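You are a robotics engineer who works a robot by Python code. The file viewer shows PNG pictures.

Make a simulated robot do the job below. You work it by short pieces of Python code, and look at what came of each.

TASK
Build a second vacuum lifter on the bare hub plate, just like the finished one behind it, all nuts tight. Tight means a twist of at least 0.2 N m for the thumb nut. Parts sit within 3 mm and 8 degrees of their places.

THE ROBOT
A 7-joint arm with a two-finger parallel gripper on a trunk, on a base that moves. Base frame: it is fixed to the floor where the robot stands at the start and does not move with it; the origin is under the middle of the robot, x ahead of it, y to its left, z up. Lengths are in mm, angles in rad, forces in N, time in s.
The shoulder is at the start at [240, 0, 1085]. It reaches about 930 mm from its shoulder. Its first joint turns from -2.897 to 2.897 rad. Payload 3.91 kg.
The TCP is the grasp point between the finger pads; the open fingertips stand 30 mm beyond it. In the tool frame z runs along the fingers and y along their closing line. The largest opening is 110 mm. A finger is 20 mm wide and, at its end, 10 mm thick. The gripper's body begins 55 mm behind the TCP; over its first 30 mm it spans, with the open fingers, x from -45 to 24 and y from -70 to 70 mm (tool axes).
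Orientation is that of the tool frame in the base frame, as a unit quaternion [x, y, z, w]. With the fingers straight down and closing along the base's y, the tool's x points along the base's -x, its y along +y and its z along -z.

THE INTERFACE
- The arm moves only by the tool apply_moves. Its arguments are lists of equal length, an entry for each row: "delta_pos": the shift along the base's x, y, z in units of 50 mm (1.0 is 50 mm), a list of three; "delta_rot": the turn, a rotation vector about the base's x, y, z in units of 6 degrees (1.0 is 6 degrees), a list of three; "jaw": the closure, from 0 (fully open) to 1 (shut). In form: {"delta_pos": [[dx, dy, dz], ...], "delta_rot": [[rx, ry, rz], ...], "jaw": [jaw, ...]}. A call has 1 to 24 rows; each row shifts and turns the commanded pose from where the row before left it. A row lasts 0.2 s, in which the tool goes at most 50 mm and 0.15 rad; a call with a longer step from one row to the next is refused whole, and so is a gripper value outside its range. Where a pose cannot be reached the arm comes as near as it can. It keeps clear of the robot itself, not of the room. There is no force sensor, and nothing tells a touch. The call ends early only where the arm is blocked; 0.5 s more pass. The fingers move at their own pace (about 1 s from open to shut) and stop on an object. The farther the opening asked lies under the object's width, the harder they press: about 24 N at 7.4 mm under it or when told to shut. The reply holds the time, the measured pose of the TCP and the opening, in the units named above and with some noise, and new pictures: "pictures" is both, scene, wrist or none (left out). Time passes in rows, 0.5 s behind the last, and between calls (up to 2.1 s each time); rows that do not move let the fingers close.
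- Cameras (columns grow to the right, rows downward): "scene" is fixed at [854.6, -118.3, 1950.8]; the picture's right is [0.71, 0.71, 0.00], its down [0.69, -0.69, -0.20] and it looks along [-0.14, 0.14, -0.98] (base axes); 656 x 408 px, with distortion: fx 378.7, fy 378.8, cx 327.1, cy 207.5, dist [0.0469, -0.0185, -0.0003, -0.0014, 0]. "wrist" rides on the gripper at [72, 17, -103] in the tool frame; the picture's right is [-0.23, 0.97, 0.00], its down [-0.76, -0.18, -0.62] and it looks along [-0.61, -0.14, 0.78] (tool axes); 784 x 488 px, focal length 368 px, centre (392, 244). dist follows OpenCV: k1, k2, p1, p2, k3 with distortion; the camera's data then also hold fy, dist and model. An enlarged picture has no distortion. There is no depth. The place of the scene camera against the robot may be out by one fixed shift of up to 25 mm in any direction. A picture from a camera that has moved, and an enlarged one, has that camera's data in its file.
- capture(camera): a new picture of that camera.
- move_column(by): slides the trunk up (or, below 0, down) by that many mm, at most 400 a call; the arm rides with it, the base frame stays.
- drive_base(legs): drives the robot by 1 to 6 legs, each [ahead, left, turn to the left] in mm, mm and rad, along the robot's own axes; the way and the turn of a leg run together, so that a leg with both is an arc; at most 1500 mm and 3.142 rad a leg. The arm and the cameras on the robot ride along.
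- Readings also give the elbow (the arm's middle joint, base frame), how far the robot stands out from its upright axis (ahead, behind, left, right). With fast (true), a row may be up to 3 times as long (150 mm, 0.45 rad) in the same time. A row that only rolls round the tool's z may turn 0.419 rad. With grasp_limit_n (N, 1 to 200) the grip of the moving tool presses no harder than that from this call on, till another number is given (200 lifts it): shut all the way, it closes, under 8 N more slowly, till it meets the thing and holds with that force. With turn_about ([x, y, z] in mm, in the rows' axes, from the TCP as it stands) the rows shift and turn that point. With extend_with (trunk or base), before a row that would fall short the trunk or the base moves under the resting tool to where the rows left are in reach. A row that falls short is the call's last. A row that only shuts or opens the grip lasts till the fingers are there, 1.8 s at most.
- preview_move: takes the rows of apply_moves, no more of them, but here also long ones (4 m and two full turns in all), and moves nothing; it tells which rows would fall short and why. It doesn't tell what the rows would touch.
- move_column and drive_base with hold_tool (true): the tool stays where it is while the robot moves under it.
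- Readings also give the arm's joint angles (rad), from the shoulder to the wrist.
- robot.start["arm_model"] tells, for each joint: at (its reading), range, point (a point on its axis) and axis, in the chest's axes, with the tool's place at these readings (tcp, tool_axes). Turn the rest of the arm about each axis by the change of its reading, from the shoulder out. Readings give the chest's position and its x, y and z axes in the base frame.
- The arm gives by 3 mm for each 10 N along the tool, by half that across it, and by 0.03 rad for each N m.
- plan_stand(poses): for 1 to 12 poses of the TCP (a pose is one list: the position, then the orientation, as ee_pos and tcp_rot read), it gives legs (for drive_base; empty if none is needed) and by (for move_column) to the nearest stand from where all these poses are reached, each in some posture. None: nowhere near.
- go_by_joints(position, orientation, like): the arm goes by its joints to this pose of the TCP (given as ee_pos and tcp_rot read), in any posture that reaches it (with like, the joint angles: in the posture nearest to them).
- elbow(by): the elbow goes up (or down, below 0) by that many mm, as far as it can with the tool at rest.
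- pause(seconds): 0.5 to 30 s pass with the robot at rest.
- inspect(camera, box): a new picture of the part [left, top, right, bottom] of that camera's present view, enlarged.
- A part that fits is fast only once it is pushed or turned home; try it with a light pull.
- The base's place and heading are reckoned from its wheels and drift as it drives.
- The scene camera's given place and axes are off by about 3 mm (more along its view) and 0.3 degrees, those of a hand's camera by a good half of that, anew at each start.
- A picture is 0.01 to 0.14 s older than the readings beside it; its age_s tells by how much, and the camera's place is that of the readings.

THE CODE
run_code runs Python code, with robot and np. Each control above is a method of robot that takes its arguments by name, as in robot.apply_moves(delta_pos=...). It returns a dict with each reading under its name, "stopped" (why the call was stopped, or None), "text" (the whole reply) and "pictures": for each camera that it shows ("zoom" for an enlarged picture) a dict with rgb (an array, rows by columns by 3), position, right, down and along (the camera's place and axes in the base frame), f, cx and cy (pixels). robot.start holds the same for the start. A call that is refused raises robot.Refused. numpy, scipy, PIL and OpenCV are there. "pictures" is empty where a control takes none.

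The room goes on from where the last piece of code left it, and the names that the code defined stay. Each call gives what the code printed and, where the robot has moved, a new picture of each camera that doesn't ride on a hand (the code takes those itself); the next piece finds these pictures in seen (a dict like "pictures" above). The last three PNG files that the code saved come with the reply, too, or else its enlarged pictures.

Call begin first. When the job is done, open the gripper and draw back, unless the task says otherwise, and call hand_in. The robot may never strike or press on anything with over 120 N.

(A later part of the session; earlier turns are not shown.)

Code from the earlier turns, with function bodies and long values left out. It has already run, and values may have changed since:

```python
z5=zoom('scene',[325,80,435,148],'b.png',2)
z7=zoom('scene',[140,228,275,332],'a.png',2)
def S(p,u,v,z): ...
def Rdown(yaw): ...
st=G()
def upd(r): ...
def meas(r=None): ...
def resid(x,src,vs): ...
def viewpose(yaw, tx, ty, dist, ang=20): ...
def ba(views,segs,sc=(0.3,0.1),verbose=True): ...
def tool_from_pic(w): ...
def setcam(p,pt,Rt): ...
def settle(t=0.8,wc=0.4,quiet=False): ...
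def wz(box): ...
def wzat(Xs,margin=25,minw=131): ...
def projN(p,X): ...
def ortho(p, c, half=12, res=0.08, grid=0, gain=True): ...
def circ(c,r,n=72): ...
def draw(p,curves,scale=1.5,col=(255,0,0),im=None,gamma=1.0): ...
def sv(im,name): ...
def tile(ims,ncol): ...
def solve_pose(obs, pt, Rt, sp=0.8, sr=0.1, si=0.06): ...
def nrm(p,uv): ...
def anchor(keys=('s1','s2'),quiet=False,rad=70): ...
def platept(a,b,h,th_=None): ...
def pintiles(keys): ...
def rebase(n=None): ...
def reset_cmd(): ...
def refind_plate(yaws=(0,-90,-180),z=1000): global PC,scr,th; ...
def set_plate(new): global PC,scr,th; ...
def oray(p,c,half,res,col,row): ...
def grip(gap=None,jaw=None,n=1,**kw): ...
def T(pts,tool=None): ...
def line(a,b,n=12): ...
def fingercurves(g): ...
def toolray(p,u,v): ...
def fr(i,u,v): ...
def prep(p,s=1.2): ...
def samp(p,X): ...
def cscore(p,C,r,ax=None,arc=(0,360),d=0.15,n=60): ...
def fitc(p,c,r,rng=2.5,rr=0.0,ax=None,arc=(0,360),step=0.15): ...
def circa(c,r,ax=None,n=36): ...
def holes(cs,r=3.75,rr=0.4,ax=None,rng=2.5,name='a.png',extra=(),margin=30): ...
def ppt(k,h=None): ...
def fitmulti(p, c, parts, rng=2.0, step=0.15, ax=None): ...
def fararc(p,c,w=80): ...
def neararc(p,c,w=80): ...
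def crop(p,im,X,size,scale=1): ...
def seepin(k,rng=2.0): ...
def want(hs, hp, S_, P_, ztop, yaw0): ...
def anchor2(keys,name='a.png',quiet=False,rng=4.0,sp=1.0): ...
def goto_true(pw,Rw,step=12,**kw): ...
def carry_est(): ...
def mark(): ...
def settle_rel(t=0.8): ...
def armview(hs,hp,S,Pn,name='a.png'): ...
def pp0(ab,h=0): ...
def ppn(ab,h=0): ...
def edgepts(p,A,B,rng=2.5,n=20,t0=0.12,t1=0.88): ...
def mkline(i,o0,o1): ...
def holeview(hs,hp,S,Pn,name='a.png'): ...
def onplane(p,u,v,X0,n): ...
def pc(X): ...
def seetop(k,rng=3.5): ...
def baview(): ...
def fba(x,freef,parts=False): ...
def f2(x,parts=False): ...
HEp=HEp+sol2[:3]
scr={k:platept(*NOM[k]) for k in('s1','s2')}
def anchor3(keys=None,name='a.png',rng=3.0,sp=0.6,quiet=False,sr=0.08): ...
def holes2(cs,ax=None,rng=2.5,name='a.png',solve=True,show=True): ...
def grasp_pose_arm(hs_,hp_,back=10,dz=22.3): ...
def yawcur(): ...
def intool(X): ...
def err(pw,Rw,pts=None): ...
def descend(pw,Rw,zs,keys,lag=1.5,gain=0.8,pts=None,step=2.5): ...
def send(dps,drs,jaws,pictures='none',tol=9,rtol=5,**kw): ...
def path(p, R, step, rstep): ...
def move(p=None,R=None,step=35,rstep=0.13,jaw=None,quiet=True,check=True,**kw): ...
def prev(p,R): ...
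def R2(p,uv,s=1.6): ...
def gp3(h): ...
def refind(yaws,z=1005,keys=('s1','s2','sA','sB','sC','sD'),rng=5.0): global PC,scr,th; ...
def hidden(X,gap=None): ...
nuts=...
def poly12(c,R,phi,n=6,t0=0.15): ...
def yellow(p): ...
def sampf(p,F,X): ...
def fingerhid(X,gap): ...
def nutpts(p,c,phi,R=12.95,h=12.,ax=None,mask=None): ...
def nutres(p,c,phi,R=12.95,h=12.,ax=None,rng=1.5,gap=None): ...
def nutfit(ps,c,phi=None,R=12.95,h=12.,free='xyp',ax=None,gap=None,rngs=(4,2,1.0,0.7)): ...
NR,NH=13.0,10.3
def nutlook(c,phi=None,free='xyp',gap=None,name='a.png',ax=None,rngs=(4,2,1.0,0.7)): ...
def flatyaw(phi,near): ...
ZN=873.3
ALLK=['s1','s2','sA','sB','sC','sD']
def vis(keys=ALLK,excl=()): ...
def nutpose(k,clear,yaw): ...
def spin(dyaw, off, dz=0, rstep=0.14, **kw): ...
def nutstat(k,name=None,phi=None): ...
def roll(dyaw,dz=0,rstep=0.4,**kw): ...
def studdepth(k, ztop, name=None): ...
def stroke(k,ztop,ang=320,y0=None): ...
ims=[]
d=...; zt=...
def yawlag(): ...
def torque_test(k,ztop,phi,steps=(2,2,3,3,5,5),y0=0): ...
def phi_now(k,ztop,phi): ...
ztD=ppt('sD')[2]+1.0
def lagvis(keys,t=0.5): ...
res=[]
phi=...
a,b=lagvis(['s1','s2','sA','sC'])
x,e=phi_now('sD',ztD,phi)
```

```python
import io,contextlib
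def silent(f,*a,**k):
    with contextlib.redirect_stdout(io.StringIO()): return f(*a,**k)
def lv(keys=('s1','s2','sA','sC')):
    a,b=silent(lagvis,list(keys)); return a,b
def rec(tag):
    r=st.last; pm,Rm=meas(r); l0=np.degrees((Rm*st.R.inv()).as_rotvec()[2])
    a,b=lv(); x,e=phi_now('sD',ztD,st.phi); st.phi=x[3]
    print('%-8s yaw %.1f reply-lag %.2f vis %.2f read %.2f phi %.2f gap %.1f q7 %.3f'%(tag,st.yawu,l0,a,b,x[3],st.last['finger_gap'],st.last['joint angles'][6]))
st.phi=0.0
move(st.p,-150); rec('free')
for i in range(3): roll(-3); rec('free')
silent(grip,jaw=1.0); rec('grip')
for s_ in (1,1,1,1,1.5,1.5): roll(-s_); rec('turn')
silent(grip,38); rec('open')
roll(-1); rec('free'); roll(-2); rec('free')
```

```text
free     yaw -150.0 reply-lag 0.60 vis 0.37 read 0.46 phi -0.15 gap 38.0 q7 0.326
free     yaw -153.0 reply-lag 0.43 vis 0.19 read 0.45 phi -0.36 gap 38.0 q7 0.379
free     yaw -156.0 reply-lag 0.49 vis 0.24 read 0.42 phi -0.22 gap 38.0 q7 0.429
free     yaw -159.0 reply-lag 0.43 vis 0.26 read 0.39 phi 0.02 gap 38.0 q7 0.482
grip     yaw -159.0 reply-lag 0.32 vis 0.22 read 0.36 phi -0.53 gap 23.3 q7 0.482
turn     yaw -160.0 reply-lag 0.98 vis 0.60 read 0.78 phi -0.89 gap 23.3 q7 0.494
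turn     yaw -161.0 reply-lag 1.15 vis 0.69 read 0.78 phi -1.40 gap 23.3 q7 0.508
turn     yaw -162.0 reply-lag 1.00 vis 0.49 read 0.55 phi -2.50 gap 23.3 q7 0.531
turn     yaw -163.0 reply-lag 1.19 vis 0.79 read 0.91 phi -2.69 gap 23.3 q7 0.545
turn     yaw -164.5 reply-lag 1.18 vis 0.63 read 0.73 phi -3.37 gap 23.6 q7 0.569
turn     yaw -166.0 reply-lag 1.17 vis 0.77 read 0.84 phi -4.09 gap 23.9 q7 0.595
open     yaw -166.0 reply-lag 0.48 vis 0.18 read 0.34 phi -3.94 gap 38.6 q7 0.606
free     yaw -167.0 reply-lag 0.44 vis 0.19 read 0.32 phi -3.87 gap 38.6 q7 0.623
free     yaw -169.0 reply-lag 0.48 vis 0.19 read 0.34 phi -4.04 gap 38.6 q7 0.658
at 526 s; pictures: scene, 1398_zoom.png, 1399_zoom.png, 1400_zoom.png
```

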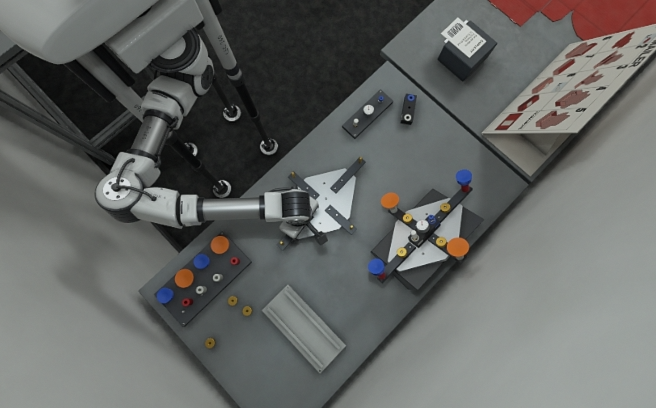

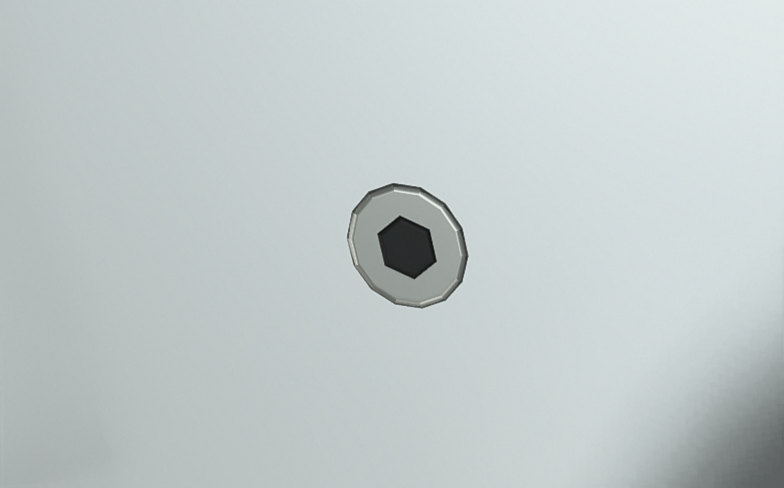

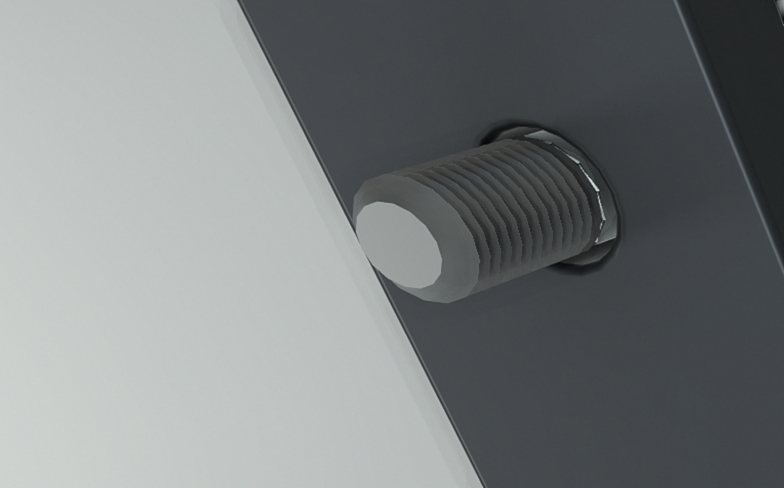

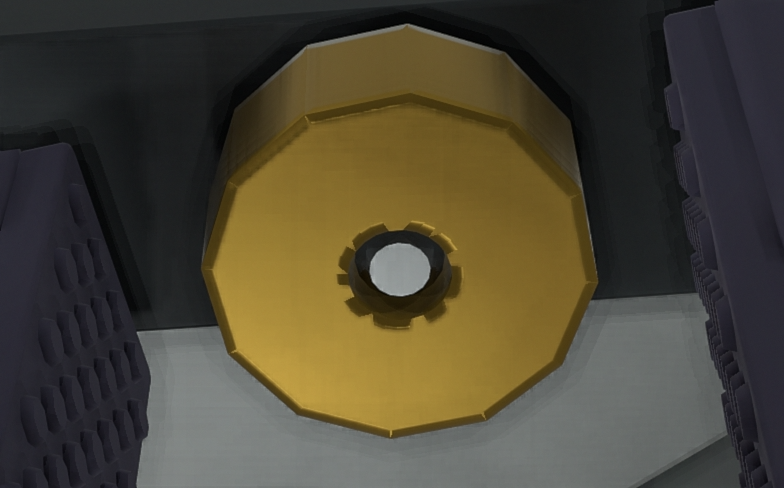

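```python
def visat(pw,Rw,gap,keys):
    sv_=(st.est,st.w); st.est=(np.array(pw),Rw); st.w=setcam(st.w,np.array(pw),Rw)
    out=[k for k in keys if not hidden(scr[k] if k in scr else ppt(k),gap)]
    st.est,st.w=sv_; return out
for k in('sA','sB','sC'):
    print(k,{y:''.join(q[1] for q in visat(ppt(k)+[0,0,30],Rdown(y),23.3,[q for q in ALLK if q!=k])) for y in range(50,-130,-15)})
def pick_nut(i,near):
    c=nuts[i].copy(); c[2]=ZN
    move([st.p[0],st.p[1],985],step=20); grip(42)
    move([c[0],c[1],985],near); move([c[0],c[1],925],near,step=15); settle()
    c,phi=nutlook(c,name=None); yw=flatyaw(phi,near)
    goto_true(c+[0,0,32],Rdown(yw),step=10); settle(); c,phi=nutlook(c,phi,name=None)
    e=c+[0,0,22]-st.est[0]; e[:2]*=0.5; move(st.p+e,step=4); settle(); c,phi=nutlook(c,phi,name='a.png')
    if abs(st.dp[2])>2.5: raise RuntimeError('held up')
    grip(jaw=1.0); settle(); c,phi=nutlook(c,None,name=None,rngs=(2,1.5,1,0.7)); ct=intool(c)
    move(st.p+[0,0,20],step=7); move([st.p[0],st.p[1],985],step=20); settle()
    c,phi=nutlook(T(ct),phi,name='b.png',rngs=(2,1.5,1,0.7)); return intool(c)
move(st.p+[0,0,20],step=10)
nh=pick_nut(2,-180); print(nh)
```

```text
sA {50: '12C', 35: '12C', 20: '12C', 5: '12BCD', -10: '12BD', -25: '1B', -40: '1B', -55: 'B', -70: '', -85: '', -100: '', -115: '1C'}
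sB {50: '2D', 35: '2D', 20: 'D', 5: '1D', -10: '1A', -25: '1A', -40: '1A', -55: '1A', -70: '12C', -85: '12C', -100: '12C', -115: '12D'}
sC {50: '12A', 35: '2A', 20: '2A', 5: '2D', -10: '2D', -25: '2D', -40: 'D', -55: 'BD', -70: '1B', -85: '1B', -100: '12AB', -115: '1AB'}
gap 41.7 t 528.5
settled cmd [ 707.6 -335.8  925. ] yaw -180.00 read-cmd [ 0.12  1.42 -0.01] [-0.21  0.01  0.35] gap 41.7 q [1.358, 1.723, -1.616, 1.471, -1.419, 1.539, 0.101]
  nut [ 705.61 -336.19  873.3    13.7 ] rms 0.17 n 68 tool [-2.06  1.12 51.7 ]
settled cmd [ 705.54 -337.04  905.3 ] yaw 178.49 read-cmd [ 0.55  1.46 -0.26] [-0.26 -0.12  0.44] gap 41.7 q [1.365, 1.7, -1.639, 1.484, -1.438, 1.513, 0.129]
  nut [ 706.92 -336.15  873.3    15.87] rms 0.13 n 62 tool [ 1.   -0.06 31.85]
settled cmd [ 706.06 -337.04  895.46] yaw 178.49 read-cmd [ 0.1   1.15 -0.43] [-0.21 -0.03  0.44] gap 41.7 q [1.365, 1.688, -1.651, 1.485, -1.45, 1.501, 0.129]
  nut [ 706.71 -335.94  873.3    16.51] rms 0.14 n 54 tool [ 0.57 -0.41 21.9 ]
gap 23.8 t 537.0
settled cmd [ 706.06 -337.04  895.46] yaw 178.49 read-cmd [ 0.1   1.22 -0.42] [-0.2   0.03  0.44] gap 23.8 q [1.365, 1.686, -1.651, 1.484, -1.45, 1.501, 0.129]
  nut [ 706.59 -336.11  873.3    21.04] rms 0.13 n 29 tool [ 0.47 -0.2  21.9 ]
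settled cmd [ 706.06 -337.04  985.  ] yaw 178.49 read-cmd [-0.18  0.16 -0.46] [-0.23 -0.03  0.45] gap 23.8 q [1.358, 1.801, -1.553, 1.436, -1.346, 1.618, 0.103]
  nut [ 706.5  -336.76  962.82   22.13] rms 0.10 n 40 tool [ 0.53 -0.2  21.9 ]
[ 0.53 -0.2  21.9 ]
at 541 s; pictures: scene, a.png, b.png
```

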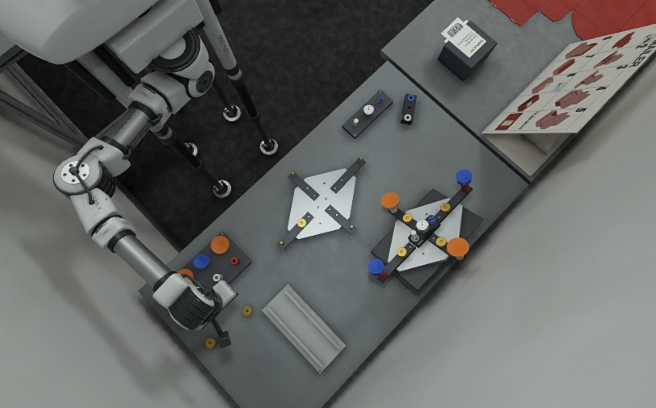

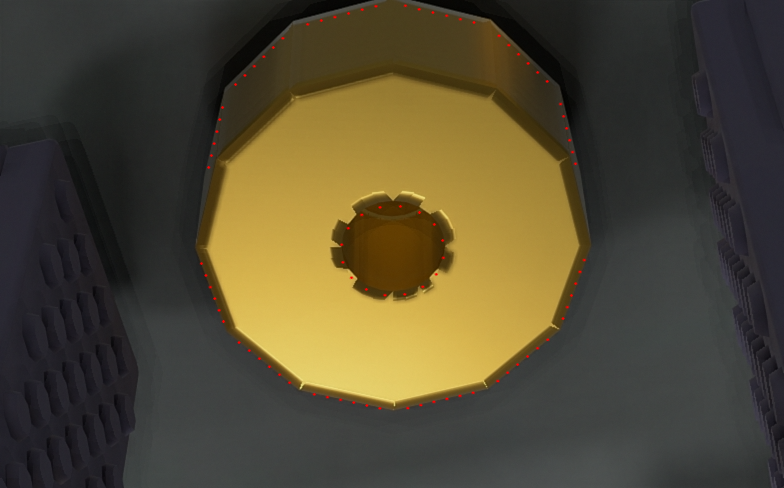

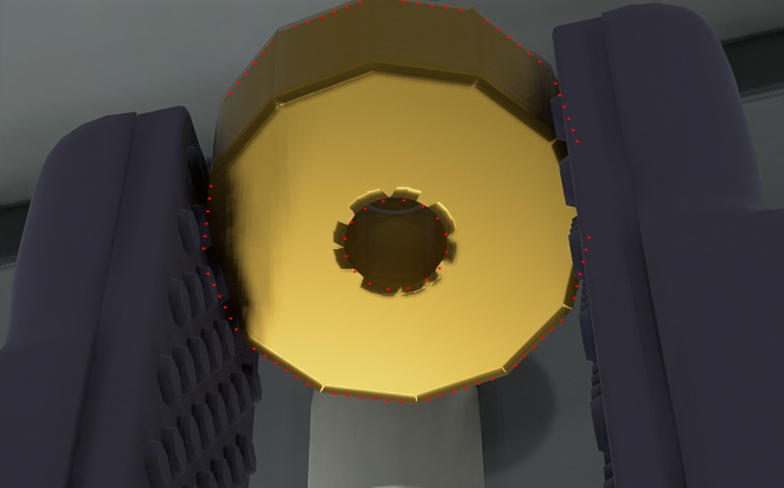

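```python
def along_ray(h,dz): return HEp+(h-HEp)*(h[2]+dz-HEp[2])/(h[2]-HEp[2])
def place_nut(k,yaw,keys):
    Rw=Rdown(yaw); pw=ppt(k)-Rw.apply(nh); zs=pw[2]
    move([pw[0],pw[1],985],yaw,step=25); move(pw+[0,0,25],yaw,step=15); settle(); anchor3(keys,name='a.png')
    Rw=st.est[1]; pw=ppt(k)-Rw.apply(nh); zs=pw[2]
    ok=descend(pw,Rw,[zs+19,zs+16.5,zs+15],keys,gain=0.6,lag=1.8)
    if not ok: return False
    ok=descend(pw,Rw,[zs+12,zs+8.5,zs+6],keys,gain=0.4,lag=1.5)
    if not ok: return False
    descend(pw,Rw,[zs+3.6],keys,gain=0.4,lag=1.0)
    st.toff=st.est[0]-st.p; st.toff[2]=0.3
    print('nut top above stud',st.est[0][2]-zs)
    d,c,phi=studdepth(k,ppt(k)[2]+5.2); print('depth by bore',d); sv(st.sim,'b.png')
    return True
nh=along_ray(nh,-0.45); print(nh)
move([730,-150,990],-90)
place_nut('sC',20,['s2','sA'])
```

```text
[ 0.79 -0.14 21.45]
settled cmd [742.8   38.55 943.27] yaw 20.00 read-cmd [-0.29  1.24 -0.98] [ 0.18 -0.09  0.11] gap 23.8 q [0.815, 1.634, -1.454, 1.772, -1.484, 1.669, -2.532]
   s2 off [ 0.32 -1.43  0.  ] score 1.41
   sA off [ 0.58 -1.25  0.  ] score 1.38
  anchored [-0.42  1.41 -0.08  0.02 -0.02  0.1 ] res {'s2': 0.02, 'sA': 0.03}  true-cmd [-0.59  2.16 -0.67] [ 0.13 -0.07  0.17]
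  anchored [-0.48  1.12 -0.16  0.   -0.01  0.07] res {'s2': 0.01, 'sA': 0.02}  true-cmd [-1.19  2.29 -0.42] [ 0.11 -0.05  0.16]
  ERR tcp [-0.82  1.01  0.25] rot [-0.01  0.02 -0.01] 
  anchored [-0.41  1.44 -0.76  0.01 -0.01  0.05] res {'s2': 0.01, 'sA': 0.02}  true-cmd [-0.87  2.18 -0.95] [ 0.12 -0.04  0.17]
  ERR tcp [-0.01  0.29 -0.53] rot [-0.01  0.03 -0.  ] 
  anchored [-0.51  1.3  -0.39  0.   -0.02  0.07] res {'s2': 0.01, 'sA': 0.02}  true-cmd [-0.89  2.38 -1.15] [ 0.11 -0.06  0.16]
  ERR tcp [-0.02  0.32 -0.2 ] rot [-0.02  0.02 -0.01] 
  anchored [-0.05  0.79 -0.62  0.   -0.01  0.02] res {'s2': 0.01, 'sA': 0.01}  true-cmd [-0.83  2.39 -0.78] [ 0.12 -0.05  0.14]
  ERR tcp [0.05 0.2  0.37] rot [-0.01  0.02 -0.03] 
  anchored [-0.32  0.88  0.09  0.   -0.01  0.04] res {'s2': 0.01, 'sA': 0.01}  true-cmd [-0.7   2.46 -0.32] [ 0.11 -0.03  0.16]
  ERR tcp [0.16 0.2  0.46] rot [-0.02  0.04 -0.01] 
  anchored [ 0.22  0.75 -0.39  0.01 -0.01  0.01] res {'s2': 0.0, 'sA': 0.0}  true-cmd [-0.59  2.36 -0.46] [ 0.14 -0.08  0.12]
  ERR tcp [ 0.2   0.01 -0.14] rot [ 0.02 -0.01 -0.05] 
  anchored [-0.12  0.41 -0.13 -0.01 -0.01  0.05] res {'s2': 0.01, 'sA': 0.02}  true-cmd [-0.51  2.4   0.61] [ 0.11 -0.15  0.15]
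  ERR tcp [0.29 0.05 1.07] rot [-0.01 -0.08 -0.02] 
HELD UP
nut top above stud 4.670000276829569
depth by bore 5.500000000000007
at 558 s; pictures: scene, a.png, b.png
```

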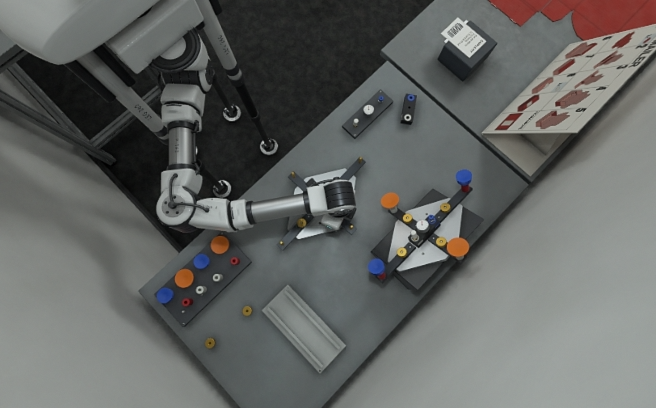

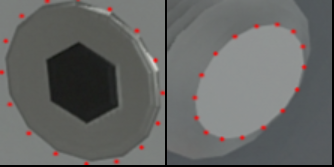

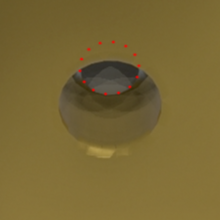

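```python
def screw_down(k,ang=305):
    ims=[]; X=ppt(k)
    spin(-ang,nh,dz=-ang/360.); silent(grip,38)
    move(np.array([X[0],X[1],X[2]+4.4+22.5])-st.toff,st.yawu); roll(ang); settle(0.6,quiet=True)
    d,c,phi=studdepth(k,X[2]+4.5); print('after first stroke',d); ims.append(st.sim)
    for i in range(6):
        d0=d; d=stroke(k,X[2]+max(1.0,min(d,4.5)-0.1),ang); ims.append(st.sim)
        if d<1.35 or d0-d<0.45: break
    sv(tile(ims,len(ims)),'a.png'); return d
d=screw_down('sC')
```

```text
after first stroke 4.600000000000007
gap 24.4 t 573.2
  end of stroke: yaw -285 lag 0.05 dz 0.43 gap 23.5 q7 2.78
gap 38.3 t 578.0
  nut top above stud top 3.70 phi 23.7 read-cmd [ 0.76  1.53 -1.01] nut-stud [ 0.43 -0.61  3.55]
gap 24.6 t 582.8
  end of stroke: yaw -285 lag 0.21 dz -2.17 gap 23.1 q7 2.78
gap 38.4 t 587.4
  nut top above stud top 2.80 phi 8.4 read-cmd [-0.85  1.3  -1.69] nut-stud [ 0.04 -1.46  2.75]
gap 24.2 t 592.4
  end of stroke: yaw -285 lag 0.05 dz -1.67 gap 23.3 q7 2.77
gap 38.1 t 596.9
  nut top above stud top 2.00 phi 23.0 read-cmd [-0.59  1.78 -2.34] nut-stud [ 0.27 -0.61  1.85]
gap 24.5 t 601.8
  end of stroke: yaw -285 lag 0.46 dz -1.47 gap 23.9 q7 2.77
gap 38.6 t 606.1
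  nut top above stud top 1.30 phi 11.0 read-cmd [-0.59  1.43 -3.45] nut-stud [ 0.11 -0.67  1.05]
at 610 s; pictures: scene, a.png
```

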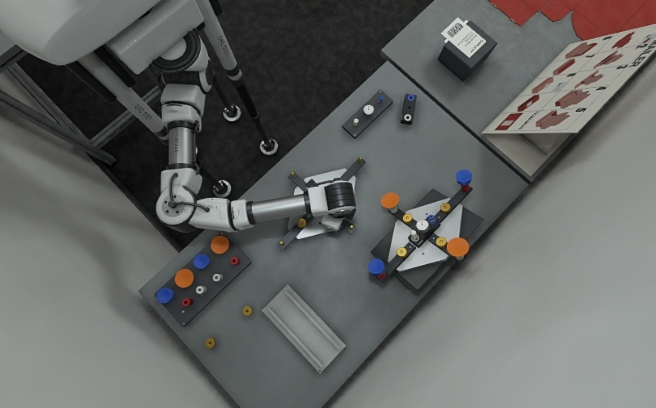

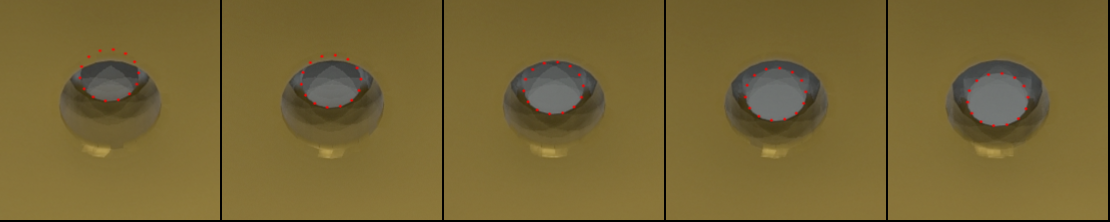

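```python
def tighten(k,y0=-20,stepd=7,maxn=40):
    X=ppt(k); zt=X[2]+1.1
    settle(0.5,quiet=True); st.toff=np.array([st.toff[0],st.toff[1],st.dp[2]])
    move(np.array([X[0],X[1],zt+22])-st.toff,st.yawu)
    base=[]
    for i in range(2):
        r=roll((y0-st.yawu) if i==0 else -stepd,rstep=0.3); base.append(np.degrees((meas(r)[1]*st.R.inv()).as_rotvec()[2]))
    settle(0.5,quiet=True); d,c,phi=studdepth(k,zt); print('start depth %.2f phi %.1f base lag'%(d,phi),np.round(base,2),'read-cmd',st.dp)
    silent(grip,jaw=1.0); settle(0.5,quiet=True); phi=phi_now(k,zt,None)[0][3]; stuck=0; log=[]
    for i in range(maxn):
        r=roll(-stepd); l=np.degrees((meas(r)[1]*st.R.inv()).as_rotvec()[2]); settle(0.5,quiet=True)
        x,e=phi_now(k,zt,phi-stepd/2); dphi=(phi-x[3]+10)%30-10; phi=x[3]; log.append((round(l,2),round(dphi,1),r['finger_gap']))
        stuck=stuck+1 if dphi<0.7*stepd else 0
        if stuck>=9 and r['finger_gap']>23.5 and log[-2][2]<r['finger_gap']-0.05 and log[-2][2]<24.0: break
        if stuck>=17: break
    print(' lag,dphi,gap',[tuple(map(float,q)) for q in log])
    r=silent(grip,38); l2=np.degrees((meas(r)[1]*st.R.inv()).as_rotvec()[2]); settle(0.5,quiet=True)
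    d,c,phi=studdepth(k,zt); sv(st.sim,'a.png')
    print('spring-back %.2f deg = %.2f Nm; peak over base %.2f Nm; depth %.2f'%(l-l2,np.radians(l-l2)/0.03,np.radians(max(q[0] for q in log)-np.mean(base+[l2]))/0.03,d))
tighten('sC')
```

```text
start depth 1.20 phi 8.0 base lag [0.44 0.51] read-cmd [-1.19  2.11 -2.48]
 lag,dphi,gap [(0.76, 0.1, 24.9), (0.65, 0.3, 25.0), (0.2, -0.5, 24.3), (0.74, 0.1, 23.5), (1.17, 1.2, 23.5), (1.17, 0.4, 24.3), (0.95, 0.4, 25.0), (0.7, -0.1, 25.1), (0.57, -0.1, 24.6), (0.19, 0.3, 24.1), (1.09, 0.3, 23.6), (0.89, 0.5, 23.8)]
spring-back 0.25 deg = 0.15 Nm; peak over base 0.37 Nm; depth 1.10
at 628 s; pictures: scene, a.png
```

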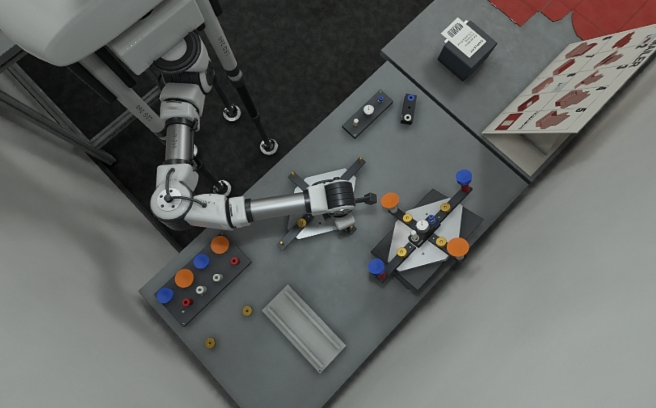

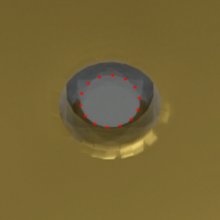

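```python
move(st.p+[0,0,25],step=10); st.hist=st.hist[-6:]; settle(); rebase()
move([st.p[0],st.p[1],990]); move([740,-200,990],-150)
nh=along_ray(pick_nut(3,-180),-0.45); print(nh)
```

```text
settled cmd [742.61  35.76 948.36] yaw -111.00 read-cmd [ 0.06  1.97 -3.57] [ 0.14 -0.03  0.55] gap 38.2 q [0.826, 1.738, -1.534, 1.77, -1.398, 1.573, -0.269]
rebased by [-0.31  2.06 -2.77] [0.13 0.   0.54] from 7
gap 41.8 t 633.8
settled cmd [ 756.2 -327.   925. ] yaw -180.00 read-cmd [ 0.01 -0.78  1.32] [-0.28 -0.06 -0.04] gap 41.8 q [1.216, 1.717, -1.632, 1.3, -1.419, 1.55, 0.077]
  nut [ 756.35 -325.49  873.3    20.46] rms 0.19 n 68 tool [ 0.11 -2.13 52.48]
settled cmd [ 756.35 -325.03  904.51] yaw -174.51 read-cmd [-0.65  0.2   1.11] [-0.07  0.18 -0.12] gap 41.8 q [1.215, 1.689, -1.648, 1.306, -1.435, 1.531, -0.012]
  nut [ 756.21 -325.66  873.3    21.05] rms 0.20 n 68 tool [ 0.26  0.85 31.87]
settled cmd [ 756.47 -325.4   894.63] yaw -174.51 read-cmd [-0.39 -0.06  0.38] [-0.06  0.14 -0.12] gap 41.8 q [1.213, 1.676, -1.658, 1.304, -1.445, 1.518, -0.012]
  nut [ 756.1  -325.47  873.3    20.53] rms 0.20 n 66 tool [-0.09  0.07 21.56]
gap 23.3 t 641.9
settled cmd [ 756.47 -325.4   894.63] yaw -174.51 read-cmd [-0.4  -0.07  0.24] [-0.07  0.14 -0.12] gap 23.3 q [1.213, 1.676, -1.658, 1.304, -1.445, 1.518, -0.012]
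  nut [ 756.12 -325.24  873.3     2.  ] rms 0.16 n 31 tool [-0.04 -0.16 21.48]
settled cmd [ 756.47 -325.4   985.  ] yaw -174.51 read-cmd [-0.98 -0.84  0.48] [-0.11  0.15 -0.09] gap 23.3 q [1.203, 1.792, -1.576, 1.253, -1.358, 1.637, -0.038]
  nut [ 755.66 -325.77  963.81   -0.97] rms 0.04 n 38 tool [-0.16 -0.11 21.48]
[ 0.1  -0.06 21.03]
at 646 s; pictures: scene, a.png, b.png
```

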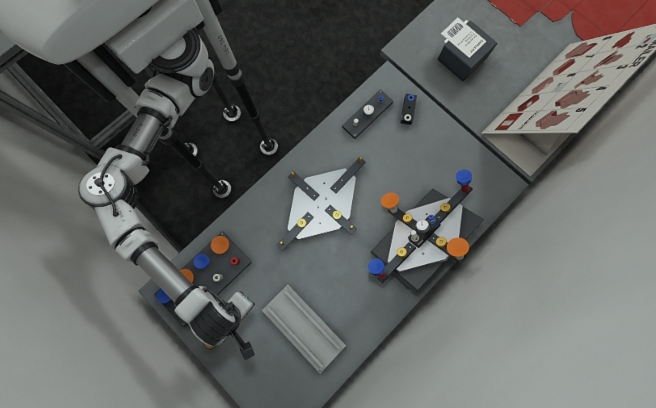

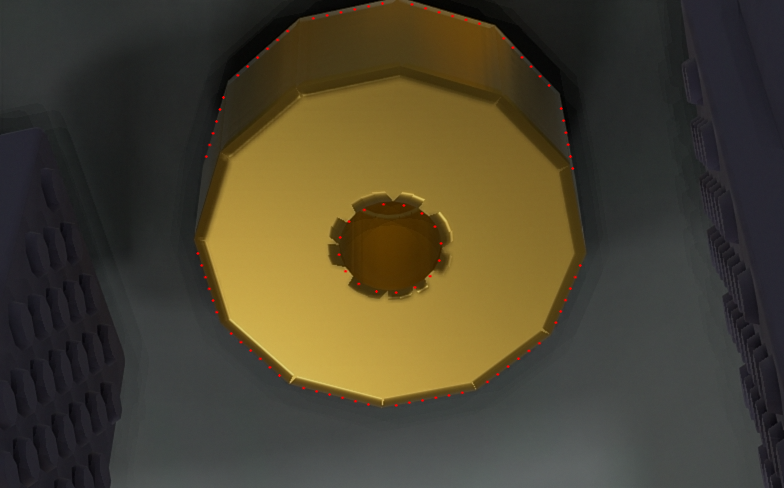

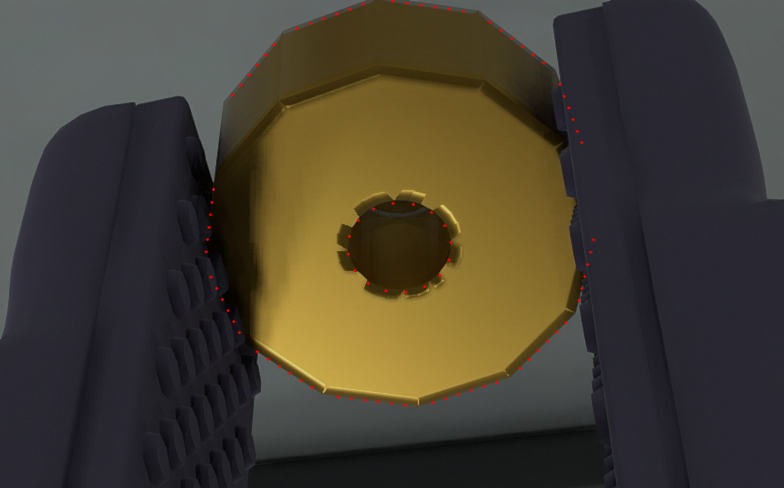

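```python
assert 23<st.last['finger_gap']<25.5 and np.abs(nh[:2]).max()<3
move([700,-150,990],-90)
place_nut('sB',-10,['s1','sA'])
```

```text
settled cmd [626.34  32.89 942.84] yaw -10.00 read-cmd [ 0.72 -0.27  1.48] [-0.13 -0.21 -0.35] gap 23.3 q [1.018, 1.644, -1.422, 2.183, -1.428, 1.649, -1.785]
   s1 off [ 0.39 -0.84  0.  ] score 1.51
   sA off [ 0.26 -0.85  0.  ] score 0.91
  anchored [-0.45  0.78  0.12  0.04  0.01 -0.02] res {'s1': 0.02, 'sA': 0.03}  true-cmd [-0.02  0.62  1.01] [-0.04 -0.12 -0.22]
  anchored [-3.87 -1.41  5.71  0.54  0.08 -0.82] res {'s1': 0.39, 'sA': 0.77}  true-cmd [-4.11 -1.05  6.43] [ 0.49 -0.02 -1.01]
  ERR tcp [-4.08 -1.42  5.42] rot [ 0.53  0.1  -0.79] 
HELD UP
at 655 s; pictures: scene, a.png
```

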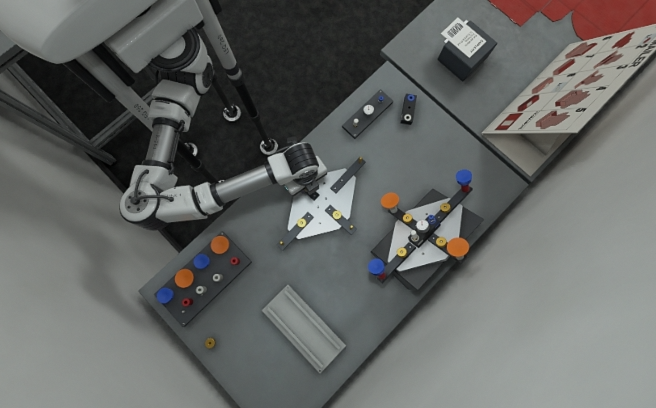

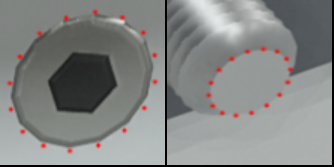

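```python
_anchor3=anchor3
def anchor3(keys=None,name='a.png',rng=3.0,sp=0.6,quiet=False,sr=0.08):
    e0=(st.est[0].copy(),st.est[1]); w0=st.w
    for kk,rr in ((keys,rng),(keys,2.0),([k for k in keys if k in scr],rng)):
        st.est=e0; st.w=w0; buf=io.StringIO()
        with contextlib.redirect_stdout(buf): _anchor3(kk,name,rr,sp,quiet,sr)
        d=np.linalg.norm(st.est[0]-e0[0]); a=np.degrees((st.est[1]*e0[1].inv()).magnitude())
        if d<2.8 and a<0.4: print(buf.getvalue(),end=''); return True
    print('  anchor failed',buf.getvalue()); st.est=e0; st.w=w0; return False
def place_nut(k,yaw,keys,approach=True):
    Rw=Rdown(yaw); pw=ppt(k)-Rw.apply(nh); zs=pw[2]
    if approach: move([pw[0],pw[1],985],yaw,step=25); move(pw+[0,0,25],yaw,step=15)
    settle(); anchor3(keys,name='a.png')
    Rw=st.est[1]; pw=ppt(k)-Rw.apply(nh); zs=pw[2]
    ok=descend(pw,Rw,[zs+18,zs+16.3,zs+15],keys,gain=0.6,lag=1.8)
    if not ok: return False
    ok=descend(pw,Rw,[zs+12,zs+8.5,zs+6],keys,gain=0.4,lag=1.5)
    if not ok: return False
    descend(pw,Rw,[zs+3.6],keys,gain=0.4,lag=1.0)
    st.toff=st.est[0]-st.p; st.toff[2]=0.3
    print('nut top above stud',st.est[0][2]-zs)
    d,c,phi=studdepth(k,ppt(k)[2]+5.2); print('depth by bore',d); sv(st.sim,'b.png')
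    return True
ok=place_nut('sB',-10,['s1','sA'],False)
```

```text
settled cmd [626.32  32.53 935.83] yaw -10.00 read-cmd [-0.41  0.6   1.19] [-0.08 -0.16 -0.33] gap 23.3 q [1.021, 1.637, -1.438, 2.189, -1.443, 1.641, -1.785]
   s1 off [0.3  0.19 0.  ] score 1.49
   sA off [0.16 0.17 0.  ] score 0.86
  anchored [-0.37 -0.22  0.13  0.02  0.01 -0.03] res {'s1': 0.02, 'sA': 0.03}  true-cmd [-0.62  0.14  0.85] [-0.03 -0.09 -0.23]
  anchored [ 0.94 -0.26  0.84  0.02 -0.01 -0.04] res {'s1': 0.01, 'sA': 0.03}  true-cmd [-0.34 -0.66  1.51] [-0.04 -0.13 -0.26]
  ERR tcp [ 0.04 -0.9   0.67] rot [-0.01 -0.04 -0.03] 
  anchored [ 0.42  0.03  0.42  0.03 -0.   -0.04] res {'s1': 0.02, 'sA': 0.03}  true-cmd [ 0.35 -0.46  0.84] [-0.07 -0.13 -0.25]
  ERR tcp [ 0.71 -0.16 -0.68] rot [-0.04 -0.04 -0.02] 
  anchored [ 0.58 -0.02  0.6   0.03 -0.   -0.05] res {'s1': 0.02, 'sA': 0.04}  true-cmd [ 0.8  -0.58  1.43] [-0.07 -0.13 -0.25]
  ERR tcp [ 0.73 -0.17  0.59] rot [-0.04 -0.04 -0.03] 
  anchored [ 0.42  0.08  0.61  0.02 -0.01 -0.03] res {'s1': 0.01, 'sA': 0.03}  true-cmd [ 0.17 -0.48  0.88] [-0.05 -0.11 -0.24]
  ERR tcp [-0.19 -0.01 -0.55] rot [-0.02 -0.02 -0.01] 
  anchored [ 0.26 -0.5  -0.37  0.01  0.01 -0.05] res {'s1': 0.02, 'sA': 0.04}  true-cmd [ 0.14 -0.47 -0.09] [-0.08 -0.1  -0.24]
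  ERR tcp [-0.22  0.01 -0.97] rot [-0.05 -0.01 -0.01] 
  anchored [ 0.25  0.11 -0.    0.02  0.   -0.03] res {'s1': 0.01, 'sA': 0.02}  true-cmd [ 0.73 -0.49  0.11] [-0.02 -0.09 -0.25]
  ERR tcp [ 0.46 -0.02  0.2 ] rot [ 0.01 -0.   -0.02] 
  anchored [ 0.31 -0.25  0.8   0.02 -0.01 -0.03] res {'s1': 0.01, 'sA': 0.03}  true-cmd [ 0.65 -0.54  1.94] [ 0.03 -0.05 -0.22]
  ERR tcp [ 0.19 -0.06  1.82] rot [0.06 0.04 0.01] 
HELD UP
nut top above stud 5.422978736535583
depth by bore 5.500000000000007
at 663 s; pictures: scene, a.png, b.png
```

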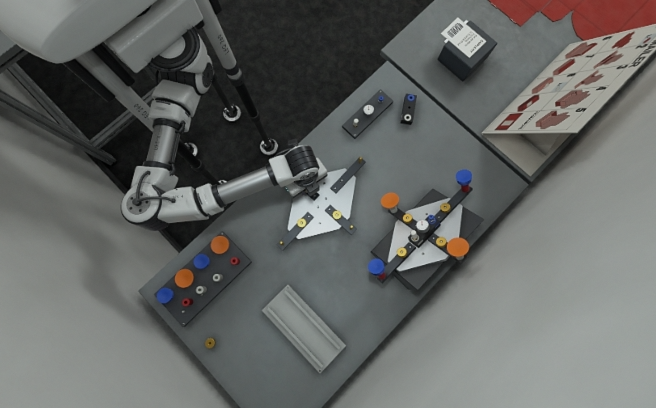

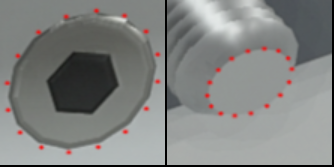

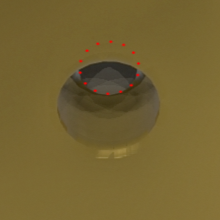

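```python
def screw_down(k,first,y0,ang=305):
    ims=[]; X=ppt(k)
    spin(-first,nh,dz=-first/360.); silent(grip,38)
    move(np.array([X[0],X[1],X[2]+4.6+22.5])-st.toff,st.yawu); roll(y0-st.yawu); settle(0.6,quiet=True)
    d,c,phi=studdepth(k,X[2]+4.6); print('after first stroke',d); ims.append(st.sim)
    for i in range(6):
        st.toff=0.5*st.toff+0.5*st.dp
        d0=d; a=min(ang,(d-1.1)*360+40)
        d=stroke(k,X[2]+max(1.0,min(d,4.8)-0.1),a); ims.append(st.sim)
        if d<1.35 or d0-d<0.2: break
    sv(tile(ims,len(ims)),'b.png'); return d
d=screw_down('sB',255,40)
tighten('sB',y0=0)
```

```text
after first stroke 4.700000000000006
gap 24.2 t 676.9
  end of stroke: yaw -265 lag -0.22 dz 1.82 gap 23.0 q7 2.64
gap 38.6 t 681.4
  nut top above stud top 3.80 phi 12.9 read-cmd [ 0.51 -1.86  1.07] nut-stud [-0.08 -0.18  3.75]
gap 24.6 t 686.7
  end of stroke: yaw -265 lag -0.38 dz 1.31 gap 23.1 q7 2.65
gap 38.4 t 691.2
  nut top above stud top 3.00 phi 28.4 read-cmd [ 0.47 -0.74  0.11] nut-stud [-0.59 -0.01  2.85]
gap 24.6 t 696.3
  end of stroke: yaw -265 lag -0.54 dz -0.02 gap 23.3 q7 2.66
gap 38.3 t 700.8
  nut top above stud top 2.10 phi 13.1 read-cmd [ 0.4  -0.67 -0.65] nut-stud [-0.06  0.23  2.05]
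gap 24.5 t 705.9
  end of stroke: yaw -265 lag -0.06 dz 0.13 gap 24.6 q7 2.63
gap 38.3 t 710.4
  nut top above stud top 1.30 phi 9.0 read-cmd [ 0.56 -1.03 -0.34] nut-stud [0.11 0.09 1.15]
start depth 1.30 phi 8.8 base lag [-0.11  0.  ] read-cmd [ 0.85 -1.68 -0.16]
 lag,dphi,gap [(0.11, 0.2, 24.8), (-0.32, -0.5, 23.9), (0.59, 0.5, 23.2), (0.56, 5.3, 23.2), (0.53, 7.0, 23.2), (0.59, 6.6, 23.2), (0.46, 6.9, 23.2), (0.33, 6.9, 23.2), (0.52, 6.5, 23.2), (0.72, 6.4, 23.2), (0.65, 6.7, 23.4), (0.51, 4.1, 24.1), (0.62, 1.3, 24.7), (0.46, 0.3, 24.9), (0.24, -0.4, 25.0), (-0.07, 0.1, 24.5), (-0.1, -0.1, 23.7), (0.65, 0.6, 23.5), (0.71, 1.8, 23.7), (0.61, 0.6, 25.0)]
spring-back 0.61 deg = 0.36 Nm; peak over base 0.44 Nm; depth 1.20
at 740 s; pictures: scene, b.png, a.png
```

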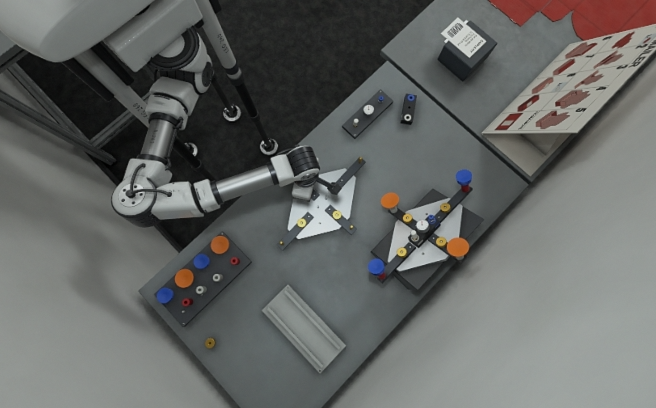

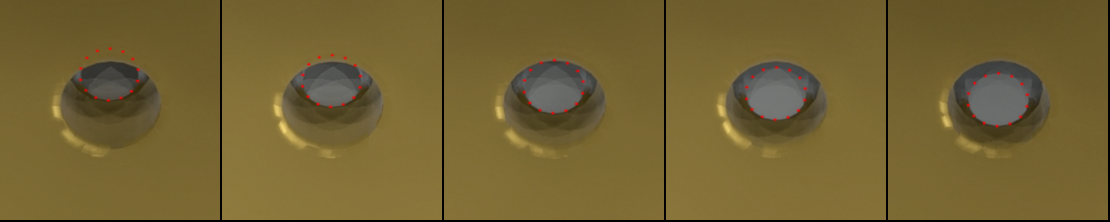

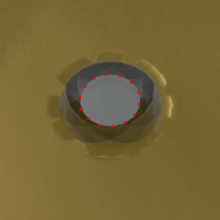

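```python
move(st.p+[0,0,25],step=10); st.hist=st.hist[-6:]; settle(); rebase()
move([st.p[0],st.p[1],990]); move([730,-200,990],-170)
nh=along_ray(pick_nut(4,-180),-0.45); print(nh)
assert 23<st.last['finger_gap']<25.5 and np.abs(nh[:2]).max()<3
move([700,-150,990],-90)
ok=place_nut('sA',25,['s1','s2'])
```

```text
settled cmd [625.78  33.68 945.25] yaw -147.00 read-cmd [-0.38 -0.64 -0.38] [-0.23  0.13 -0.2 ] gap 38.6 q [1.03, 1.761, -1.492, 2.183, -1.37, 1.531, 0.583]
rebased by [ 0.75 -1.02 -0.5 ] [-0.22  0.08  0.04] from 7
gap 41.7 t 746.0
settled cmd [ 747.2 -452.   925. ] yaw -180.00 read-cmd [-1.59 -0.17 -1.06] [ 0.03 -0.32 -0.1 ] gap 41.7 q [1.159, 1.653, -1.602, 0.857, -1.485, 1.597, -0.302]
  nut [ 746.66 -451.5   873.3    12.35] rms 0.14 n 72 tool [ 0.24 -0.58 51.06]
settled cmd [ 747.61 -451.4   905.94] yaw 177.41 read-cmd [-1.97 -0.84 -0.25] [-0.21 -0.12 -0.12] gap 41.7 q [1.162, 1.632, -1.618, 0.871, -1.499, 1.574, -0.248]
  nut [ 747.72 -451.64  873.3    13.03] rms 0.16 n 65 tool [ 1.34 -0.4  32.48]
settled cmd [ 748.26 -451.27  895.45] yaw 177.41 read-cmd [-1.7  -0.68  0.48] [-0.21 -0.12 -0.16] gap 41.7 q [1.162, 1.618, -1.625, 0.873, -1.504, 1.56, -0.246]
  nut [ 748.04 -451.56  873.3    14.15] rms 0.17 n 63 tool [ 0.83 -0.21 22.44]
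gap 23.1 t 754.3
settled cmd [ 748.26 -451.27  895.45] yaw 177.41 read-cmd [-2.6  -0.45  0.04] [-0.2  -0.12 -0.17] gap 23.1 q [1.162, 1.618, -1.625, 0.873, -1.504, 1.56, -0.246]
  nut [ 747.68 -451.45  873.3    21.26] rms 0.05 n 33 tool [ 1.02 -0.19 22.17]
settled cmd [ 748.26 -451.27  985.  ] yaw 177.41 read-cmd [-0.18 -0.61  0.07] [-0.22 -0.05 -0.15] gap 23.1 q [1.131, 1.737, -1.578, 0.801, -1.452, 1.681, -0.279]
  nut [ 749.14 -451.62  962.87   21.05] rms 0.03 n 40 tool [ 1.05 -0.12 22.17]
[ 1.31 -0.07 21.72]
settled cmd [681.44 121.03 943.53] yaw 25.00 read-cmd [-1.47  0.03  0.76] [ 0.02  0.19 -0.23] gap 23.1 q [0.719, 1.653, -1.47, 1.948, -1.456, 1.634, -2.339]
   s1 off [-0.01  0.06  0.  ] score 1.36
   s2 off [0.01 0.02 0.  ] score 1.41
  anchored [ 0.02 -0.07 -0.06  0.    0.    0.  ] res {'s1': 0.0, 's2': 0.0}  true-cmd [-0.86 -0.05  0.4 ] [ 0.02  0.12 -0.13]
  anchored [-0.12  0.37 -0.17  0.01  0.01 -0.11] res {'s1': 0.02, 's2': 0.02}  true-cmd [-0.94  0.17  0.04] [-0.02  0.09 -0.26]
  ERR tcp [-0.45  0.2  -0.36] rot [-0.04 -0.02 -0.12] 
  anchored [-0.16 -0.03  0.04  0.01  0.01 -0.12] res {'s1': 0.02, 's2': 0.02}  true-cmd [-1.16  0.31  0.25] [-0.02  0.12 -0.26]
  ERR tcp [-0.39  0.22  0.21] rot [-0.03  0.   -0.13] 
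  anchored [ 0.01  0.22  0.14  0.01  0.   -0.11] res {'s1': 0.02, 's2': 0.02}  true-cmd [-0.67 -0.28  0.63] [-0.    0.1  -0.26]
  ERR tcp [ 0.33 -0.5   0.37] rot [-0.02 -0.02 -0.13] 
  anchored [ 0.65  0.16  0.2   0.01  0.   -0.16] res {'s1': 0.03, 's2': 0.03}  true-cmd [-0.7  -0.38  0.73] [ 0.12  0.01 -0.26]
  ERR tcp [ 0.17 -0.4   0.1 ] rot [ 0.1  -0.11 -0.12] 
  anchored [-0.1   0.18  0.2   0.01  0.01 -0.19] res {'s1': 0.03, 's2': 0.03}  true-cmd [-0.65 -0.51  0.41] [ 0.13  0.01 -0.29]
  ERR tcp [ 0.15 -0.37 -0.32] rot [ 0.12 -0.11 -0.16] 
  anchored [-0.25 -0.05 -0.01  0.01  0.01 -0.19] res {'s1': 0.03, 's2': 0.03}  true-cmd [-0.57 -0.3   0.17] [ 0.07 -0.02 -0.29]
  ERR tcp [ 0.17 -0.01 -0.23] rot [ 0.05 -0.14 -0.16] 
  anchored [ 0.07  0.21  0.91 -0.01  0.   -0.22] res {'s1': 0.04, 's2': 0.04}  true-cmd [-0.37 -0.13  1.35] [ 0.03 -0.1  -0.35]
  ERR tcp [0.37 0.16 1.17] rot [ 0.01 -0.22 -0.22] 
HELD UP
nut top above stud 4.774733428632771
depth by bore 5.300000000000008
at 775 s; pictures: scene, a.png, b.png
```

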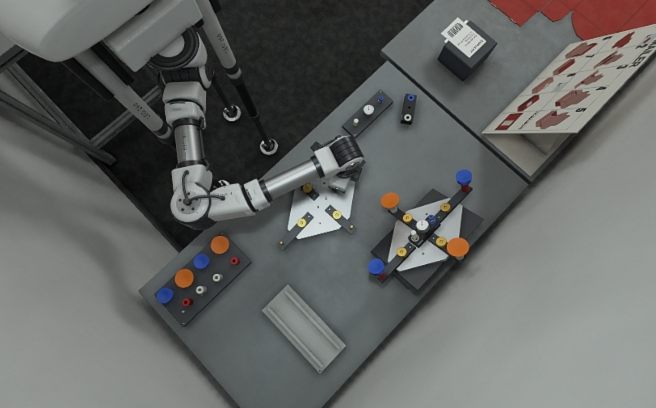

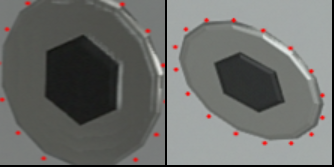

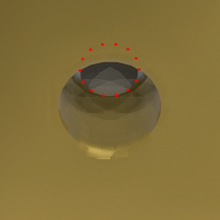

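```python
d=screw_down('sA',285,43)
tighten('sA',y0=10)
```

```text
after first stroke 4.600000000000007
gap 24.6 t 789.4
  end of stroke: yaw -262 lag -0.62 dz 0.15 gap 24.5 q7 2.63
gap 38.5 t 794.0
  nut top above stud top 3.70 phi 26.6 read-cmd [-1.73 -1.2   0.79] nut-stud [ 0.66 -0.5   3.65]
gap 24.8 t 799.3
  end of stroke: yaw -262 lag -0.46 dz -0.06 gap 24.8 q7 2.63
gap 37.9 t 803.8
  nut top above stud top 2.90 phi 21.1 read-cmd [-1.44 -0.49 -0.29] nut-stud [0.49 0.1  2.75]
gap 24.6 t 809.1
  end of stroke: yaw -262 lag -0.87 dz -0.31 gap 23.2 q7 2.64
gap 38.4 t 813.7
  nut top above stud top 2.00 phi -0.1 read-cmd [-1.52 -0.61 -0.29] nut-stud [0.9  0.4  1.95]
gap 24.1 t 818.9
  end of stroke: yaw -262 lag -0.46 dz -0.68 gap 23.4 q7 2.64
gap 38.2 t 823.5
  nut top above stud top 1.20 phi 15.7 read-cmd [-0.91 -0.55 -1.36] nut-stud [0.43 0.29 1.05]
start depth 1.20 phi 16.1 base lag [-0.36 -0.14] read-cmd [-1.46 -1.23 -1.04]
 lag,dphi,gap [(0.56, 6.7, 24.1), (0.22, 7.1, 24.1), (0.17, 2.7, 24.6), (0.29, 0.4, 24.7), (0.2, -0.1, 25.2), (0.1, 0.6, 24.9), (-0.31, -0.3, 24.1), (0.18, 0.3, 23.6), (0.16, 4.4, 23.3), (0.41, 6.9, 23.3), (0.26, 6.7, 23.3), (0.66, 5.9, 23.5), (-0.06, 0.7, 24.4), (0.22, 0.4, 24.9), (0.14, 0.3, 25.0), (-0.38, -0.2, 24.9), (-0.15, -0.1, 24.4), (0.23, -0.0, 23.7), (0.31, 4.1, 23.6), (0.58, 6.8, 23.4), (0.25, 4.0, 24.5), (0.43, 0.3, 24.8), (-0.21, -0.4, 24.8), (-0.07, 0.5, 24.8), (-0.2, -0.5, 24.6), (-0.31, 0.2, 23.9), (0.38, 0.6, 23.3), (0.14, 0.8, 24.4), (0.19, 0.2, 24.7), (0.04, 0.4, 25.0), (0.03, -0.1, 24.8), (-0.33, -0.2, 24.4), (-0.52, 0.0, 23.5), (0.49, 1.3, 23.5), (0.15, 0.7, 24.6)]
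spring-back 0.26 deg = 0.15 Nm; peak over base 0.50 Nm; depth 1.20
at 869 s; pictures: scene, b.png, a.png
```

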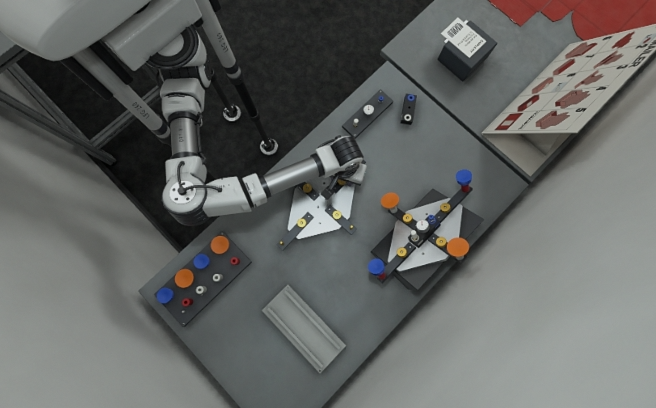

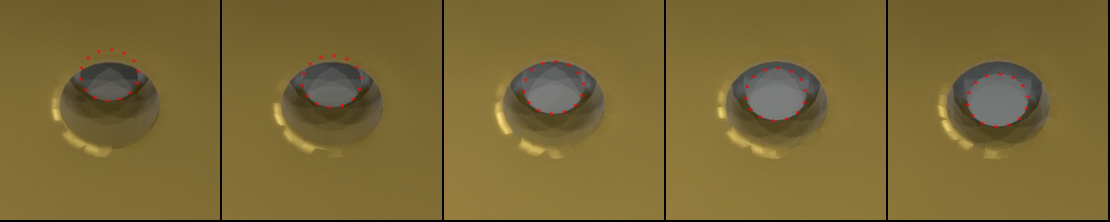

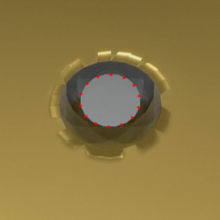

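```python
move(st.p+[0,0,25],step=10); st.hist=st.hist[-6:]; settle(); rebase()
move([st.p[0],st.p[1],1000]); grip(110)
print(S(z5,1023,217,888),S(z5,986,452,888),S(z7,470,397,900))
move([650,330,1000],-180)
bvw=[]
for p_,y_ in [([650,400,985],-180),([660,385,985],-90),([640,390,985],0)]:
    move(p_,y_); settle(); bvw.append(dict(w=st.w,z=wzat([[700,380,870],[630,470,890],[700,470,870],[640,380,890]],margin=15)))
sv(tile([ortho(d['z'],[665,425,886],(60,60),0.25,gain=False,grid=10) for d in bvw],3),'a.png')
sv(tile([d['w']['rgb'] for d in bvw],2),'b.png')
```

```text
settled cmd [681.77 121.01 946.28] yaw 118.00 read-cmd [-1.44  0.16 -2.02] [-0.06  0.06 -0.03] gap 38.3 q [0.728, 1.799, -1.555, 1.948, -1.353, 1.503, 2.295]
rebased by [-1.57 -0.59 -1.72] [-0.15 -0.   -0.17] from 7
gap 109.9 t 872.2
[639.66 455.75 888.  ] [676.46 401.78 888.  ] [ 567.11 -377.54  900.  ]
settled cmd [650. 400. 985.] yaw -180.00 read-cmd [-0.77  1.03 -0.1 ] [ 0.18 -0.01 -0.19] gap 109.9 q [-0.017, 1.794, -1.546, 1.47, -1.351, 1.614, 1.496]
settled cmd [660. 385. 985.] yaw -90.00 read-cmd [ 0.11 -0.64 -0.05] [ 0.03  0.25 -0.12] gap 109.9 q [0.014, 1.733, -1.47, 1.473, -1.414, 1.688, -0.093]
settled cmd [640. 390. 985.] yaw -0.00 read-cmd [0.94 0.2  0.86] [ 0.03 -0.07 -0.2 ] gap 109.9 q [0.003, 1.696, -1.421, 1.524, -1.452, 1.724, -1.6]
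at 884 s; pictures: scene, a.png, b.png
```

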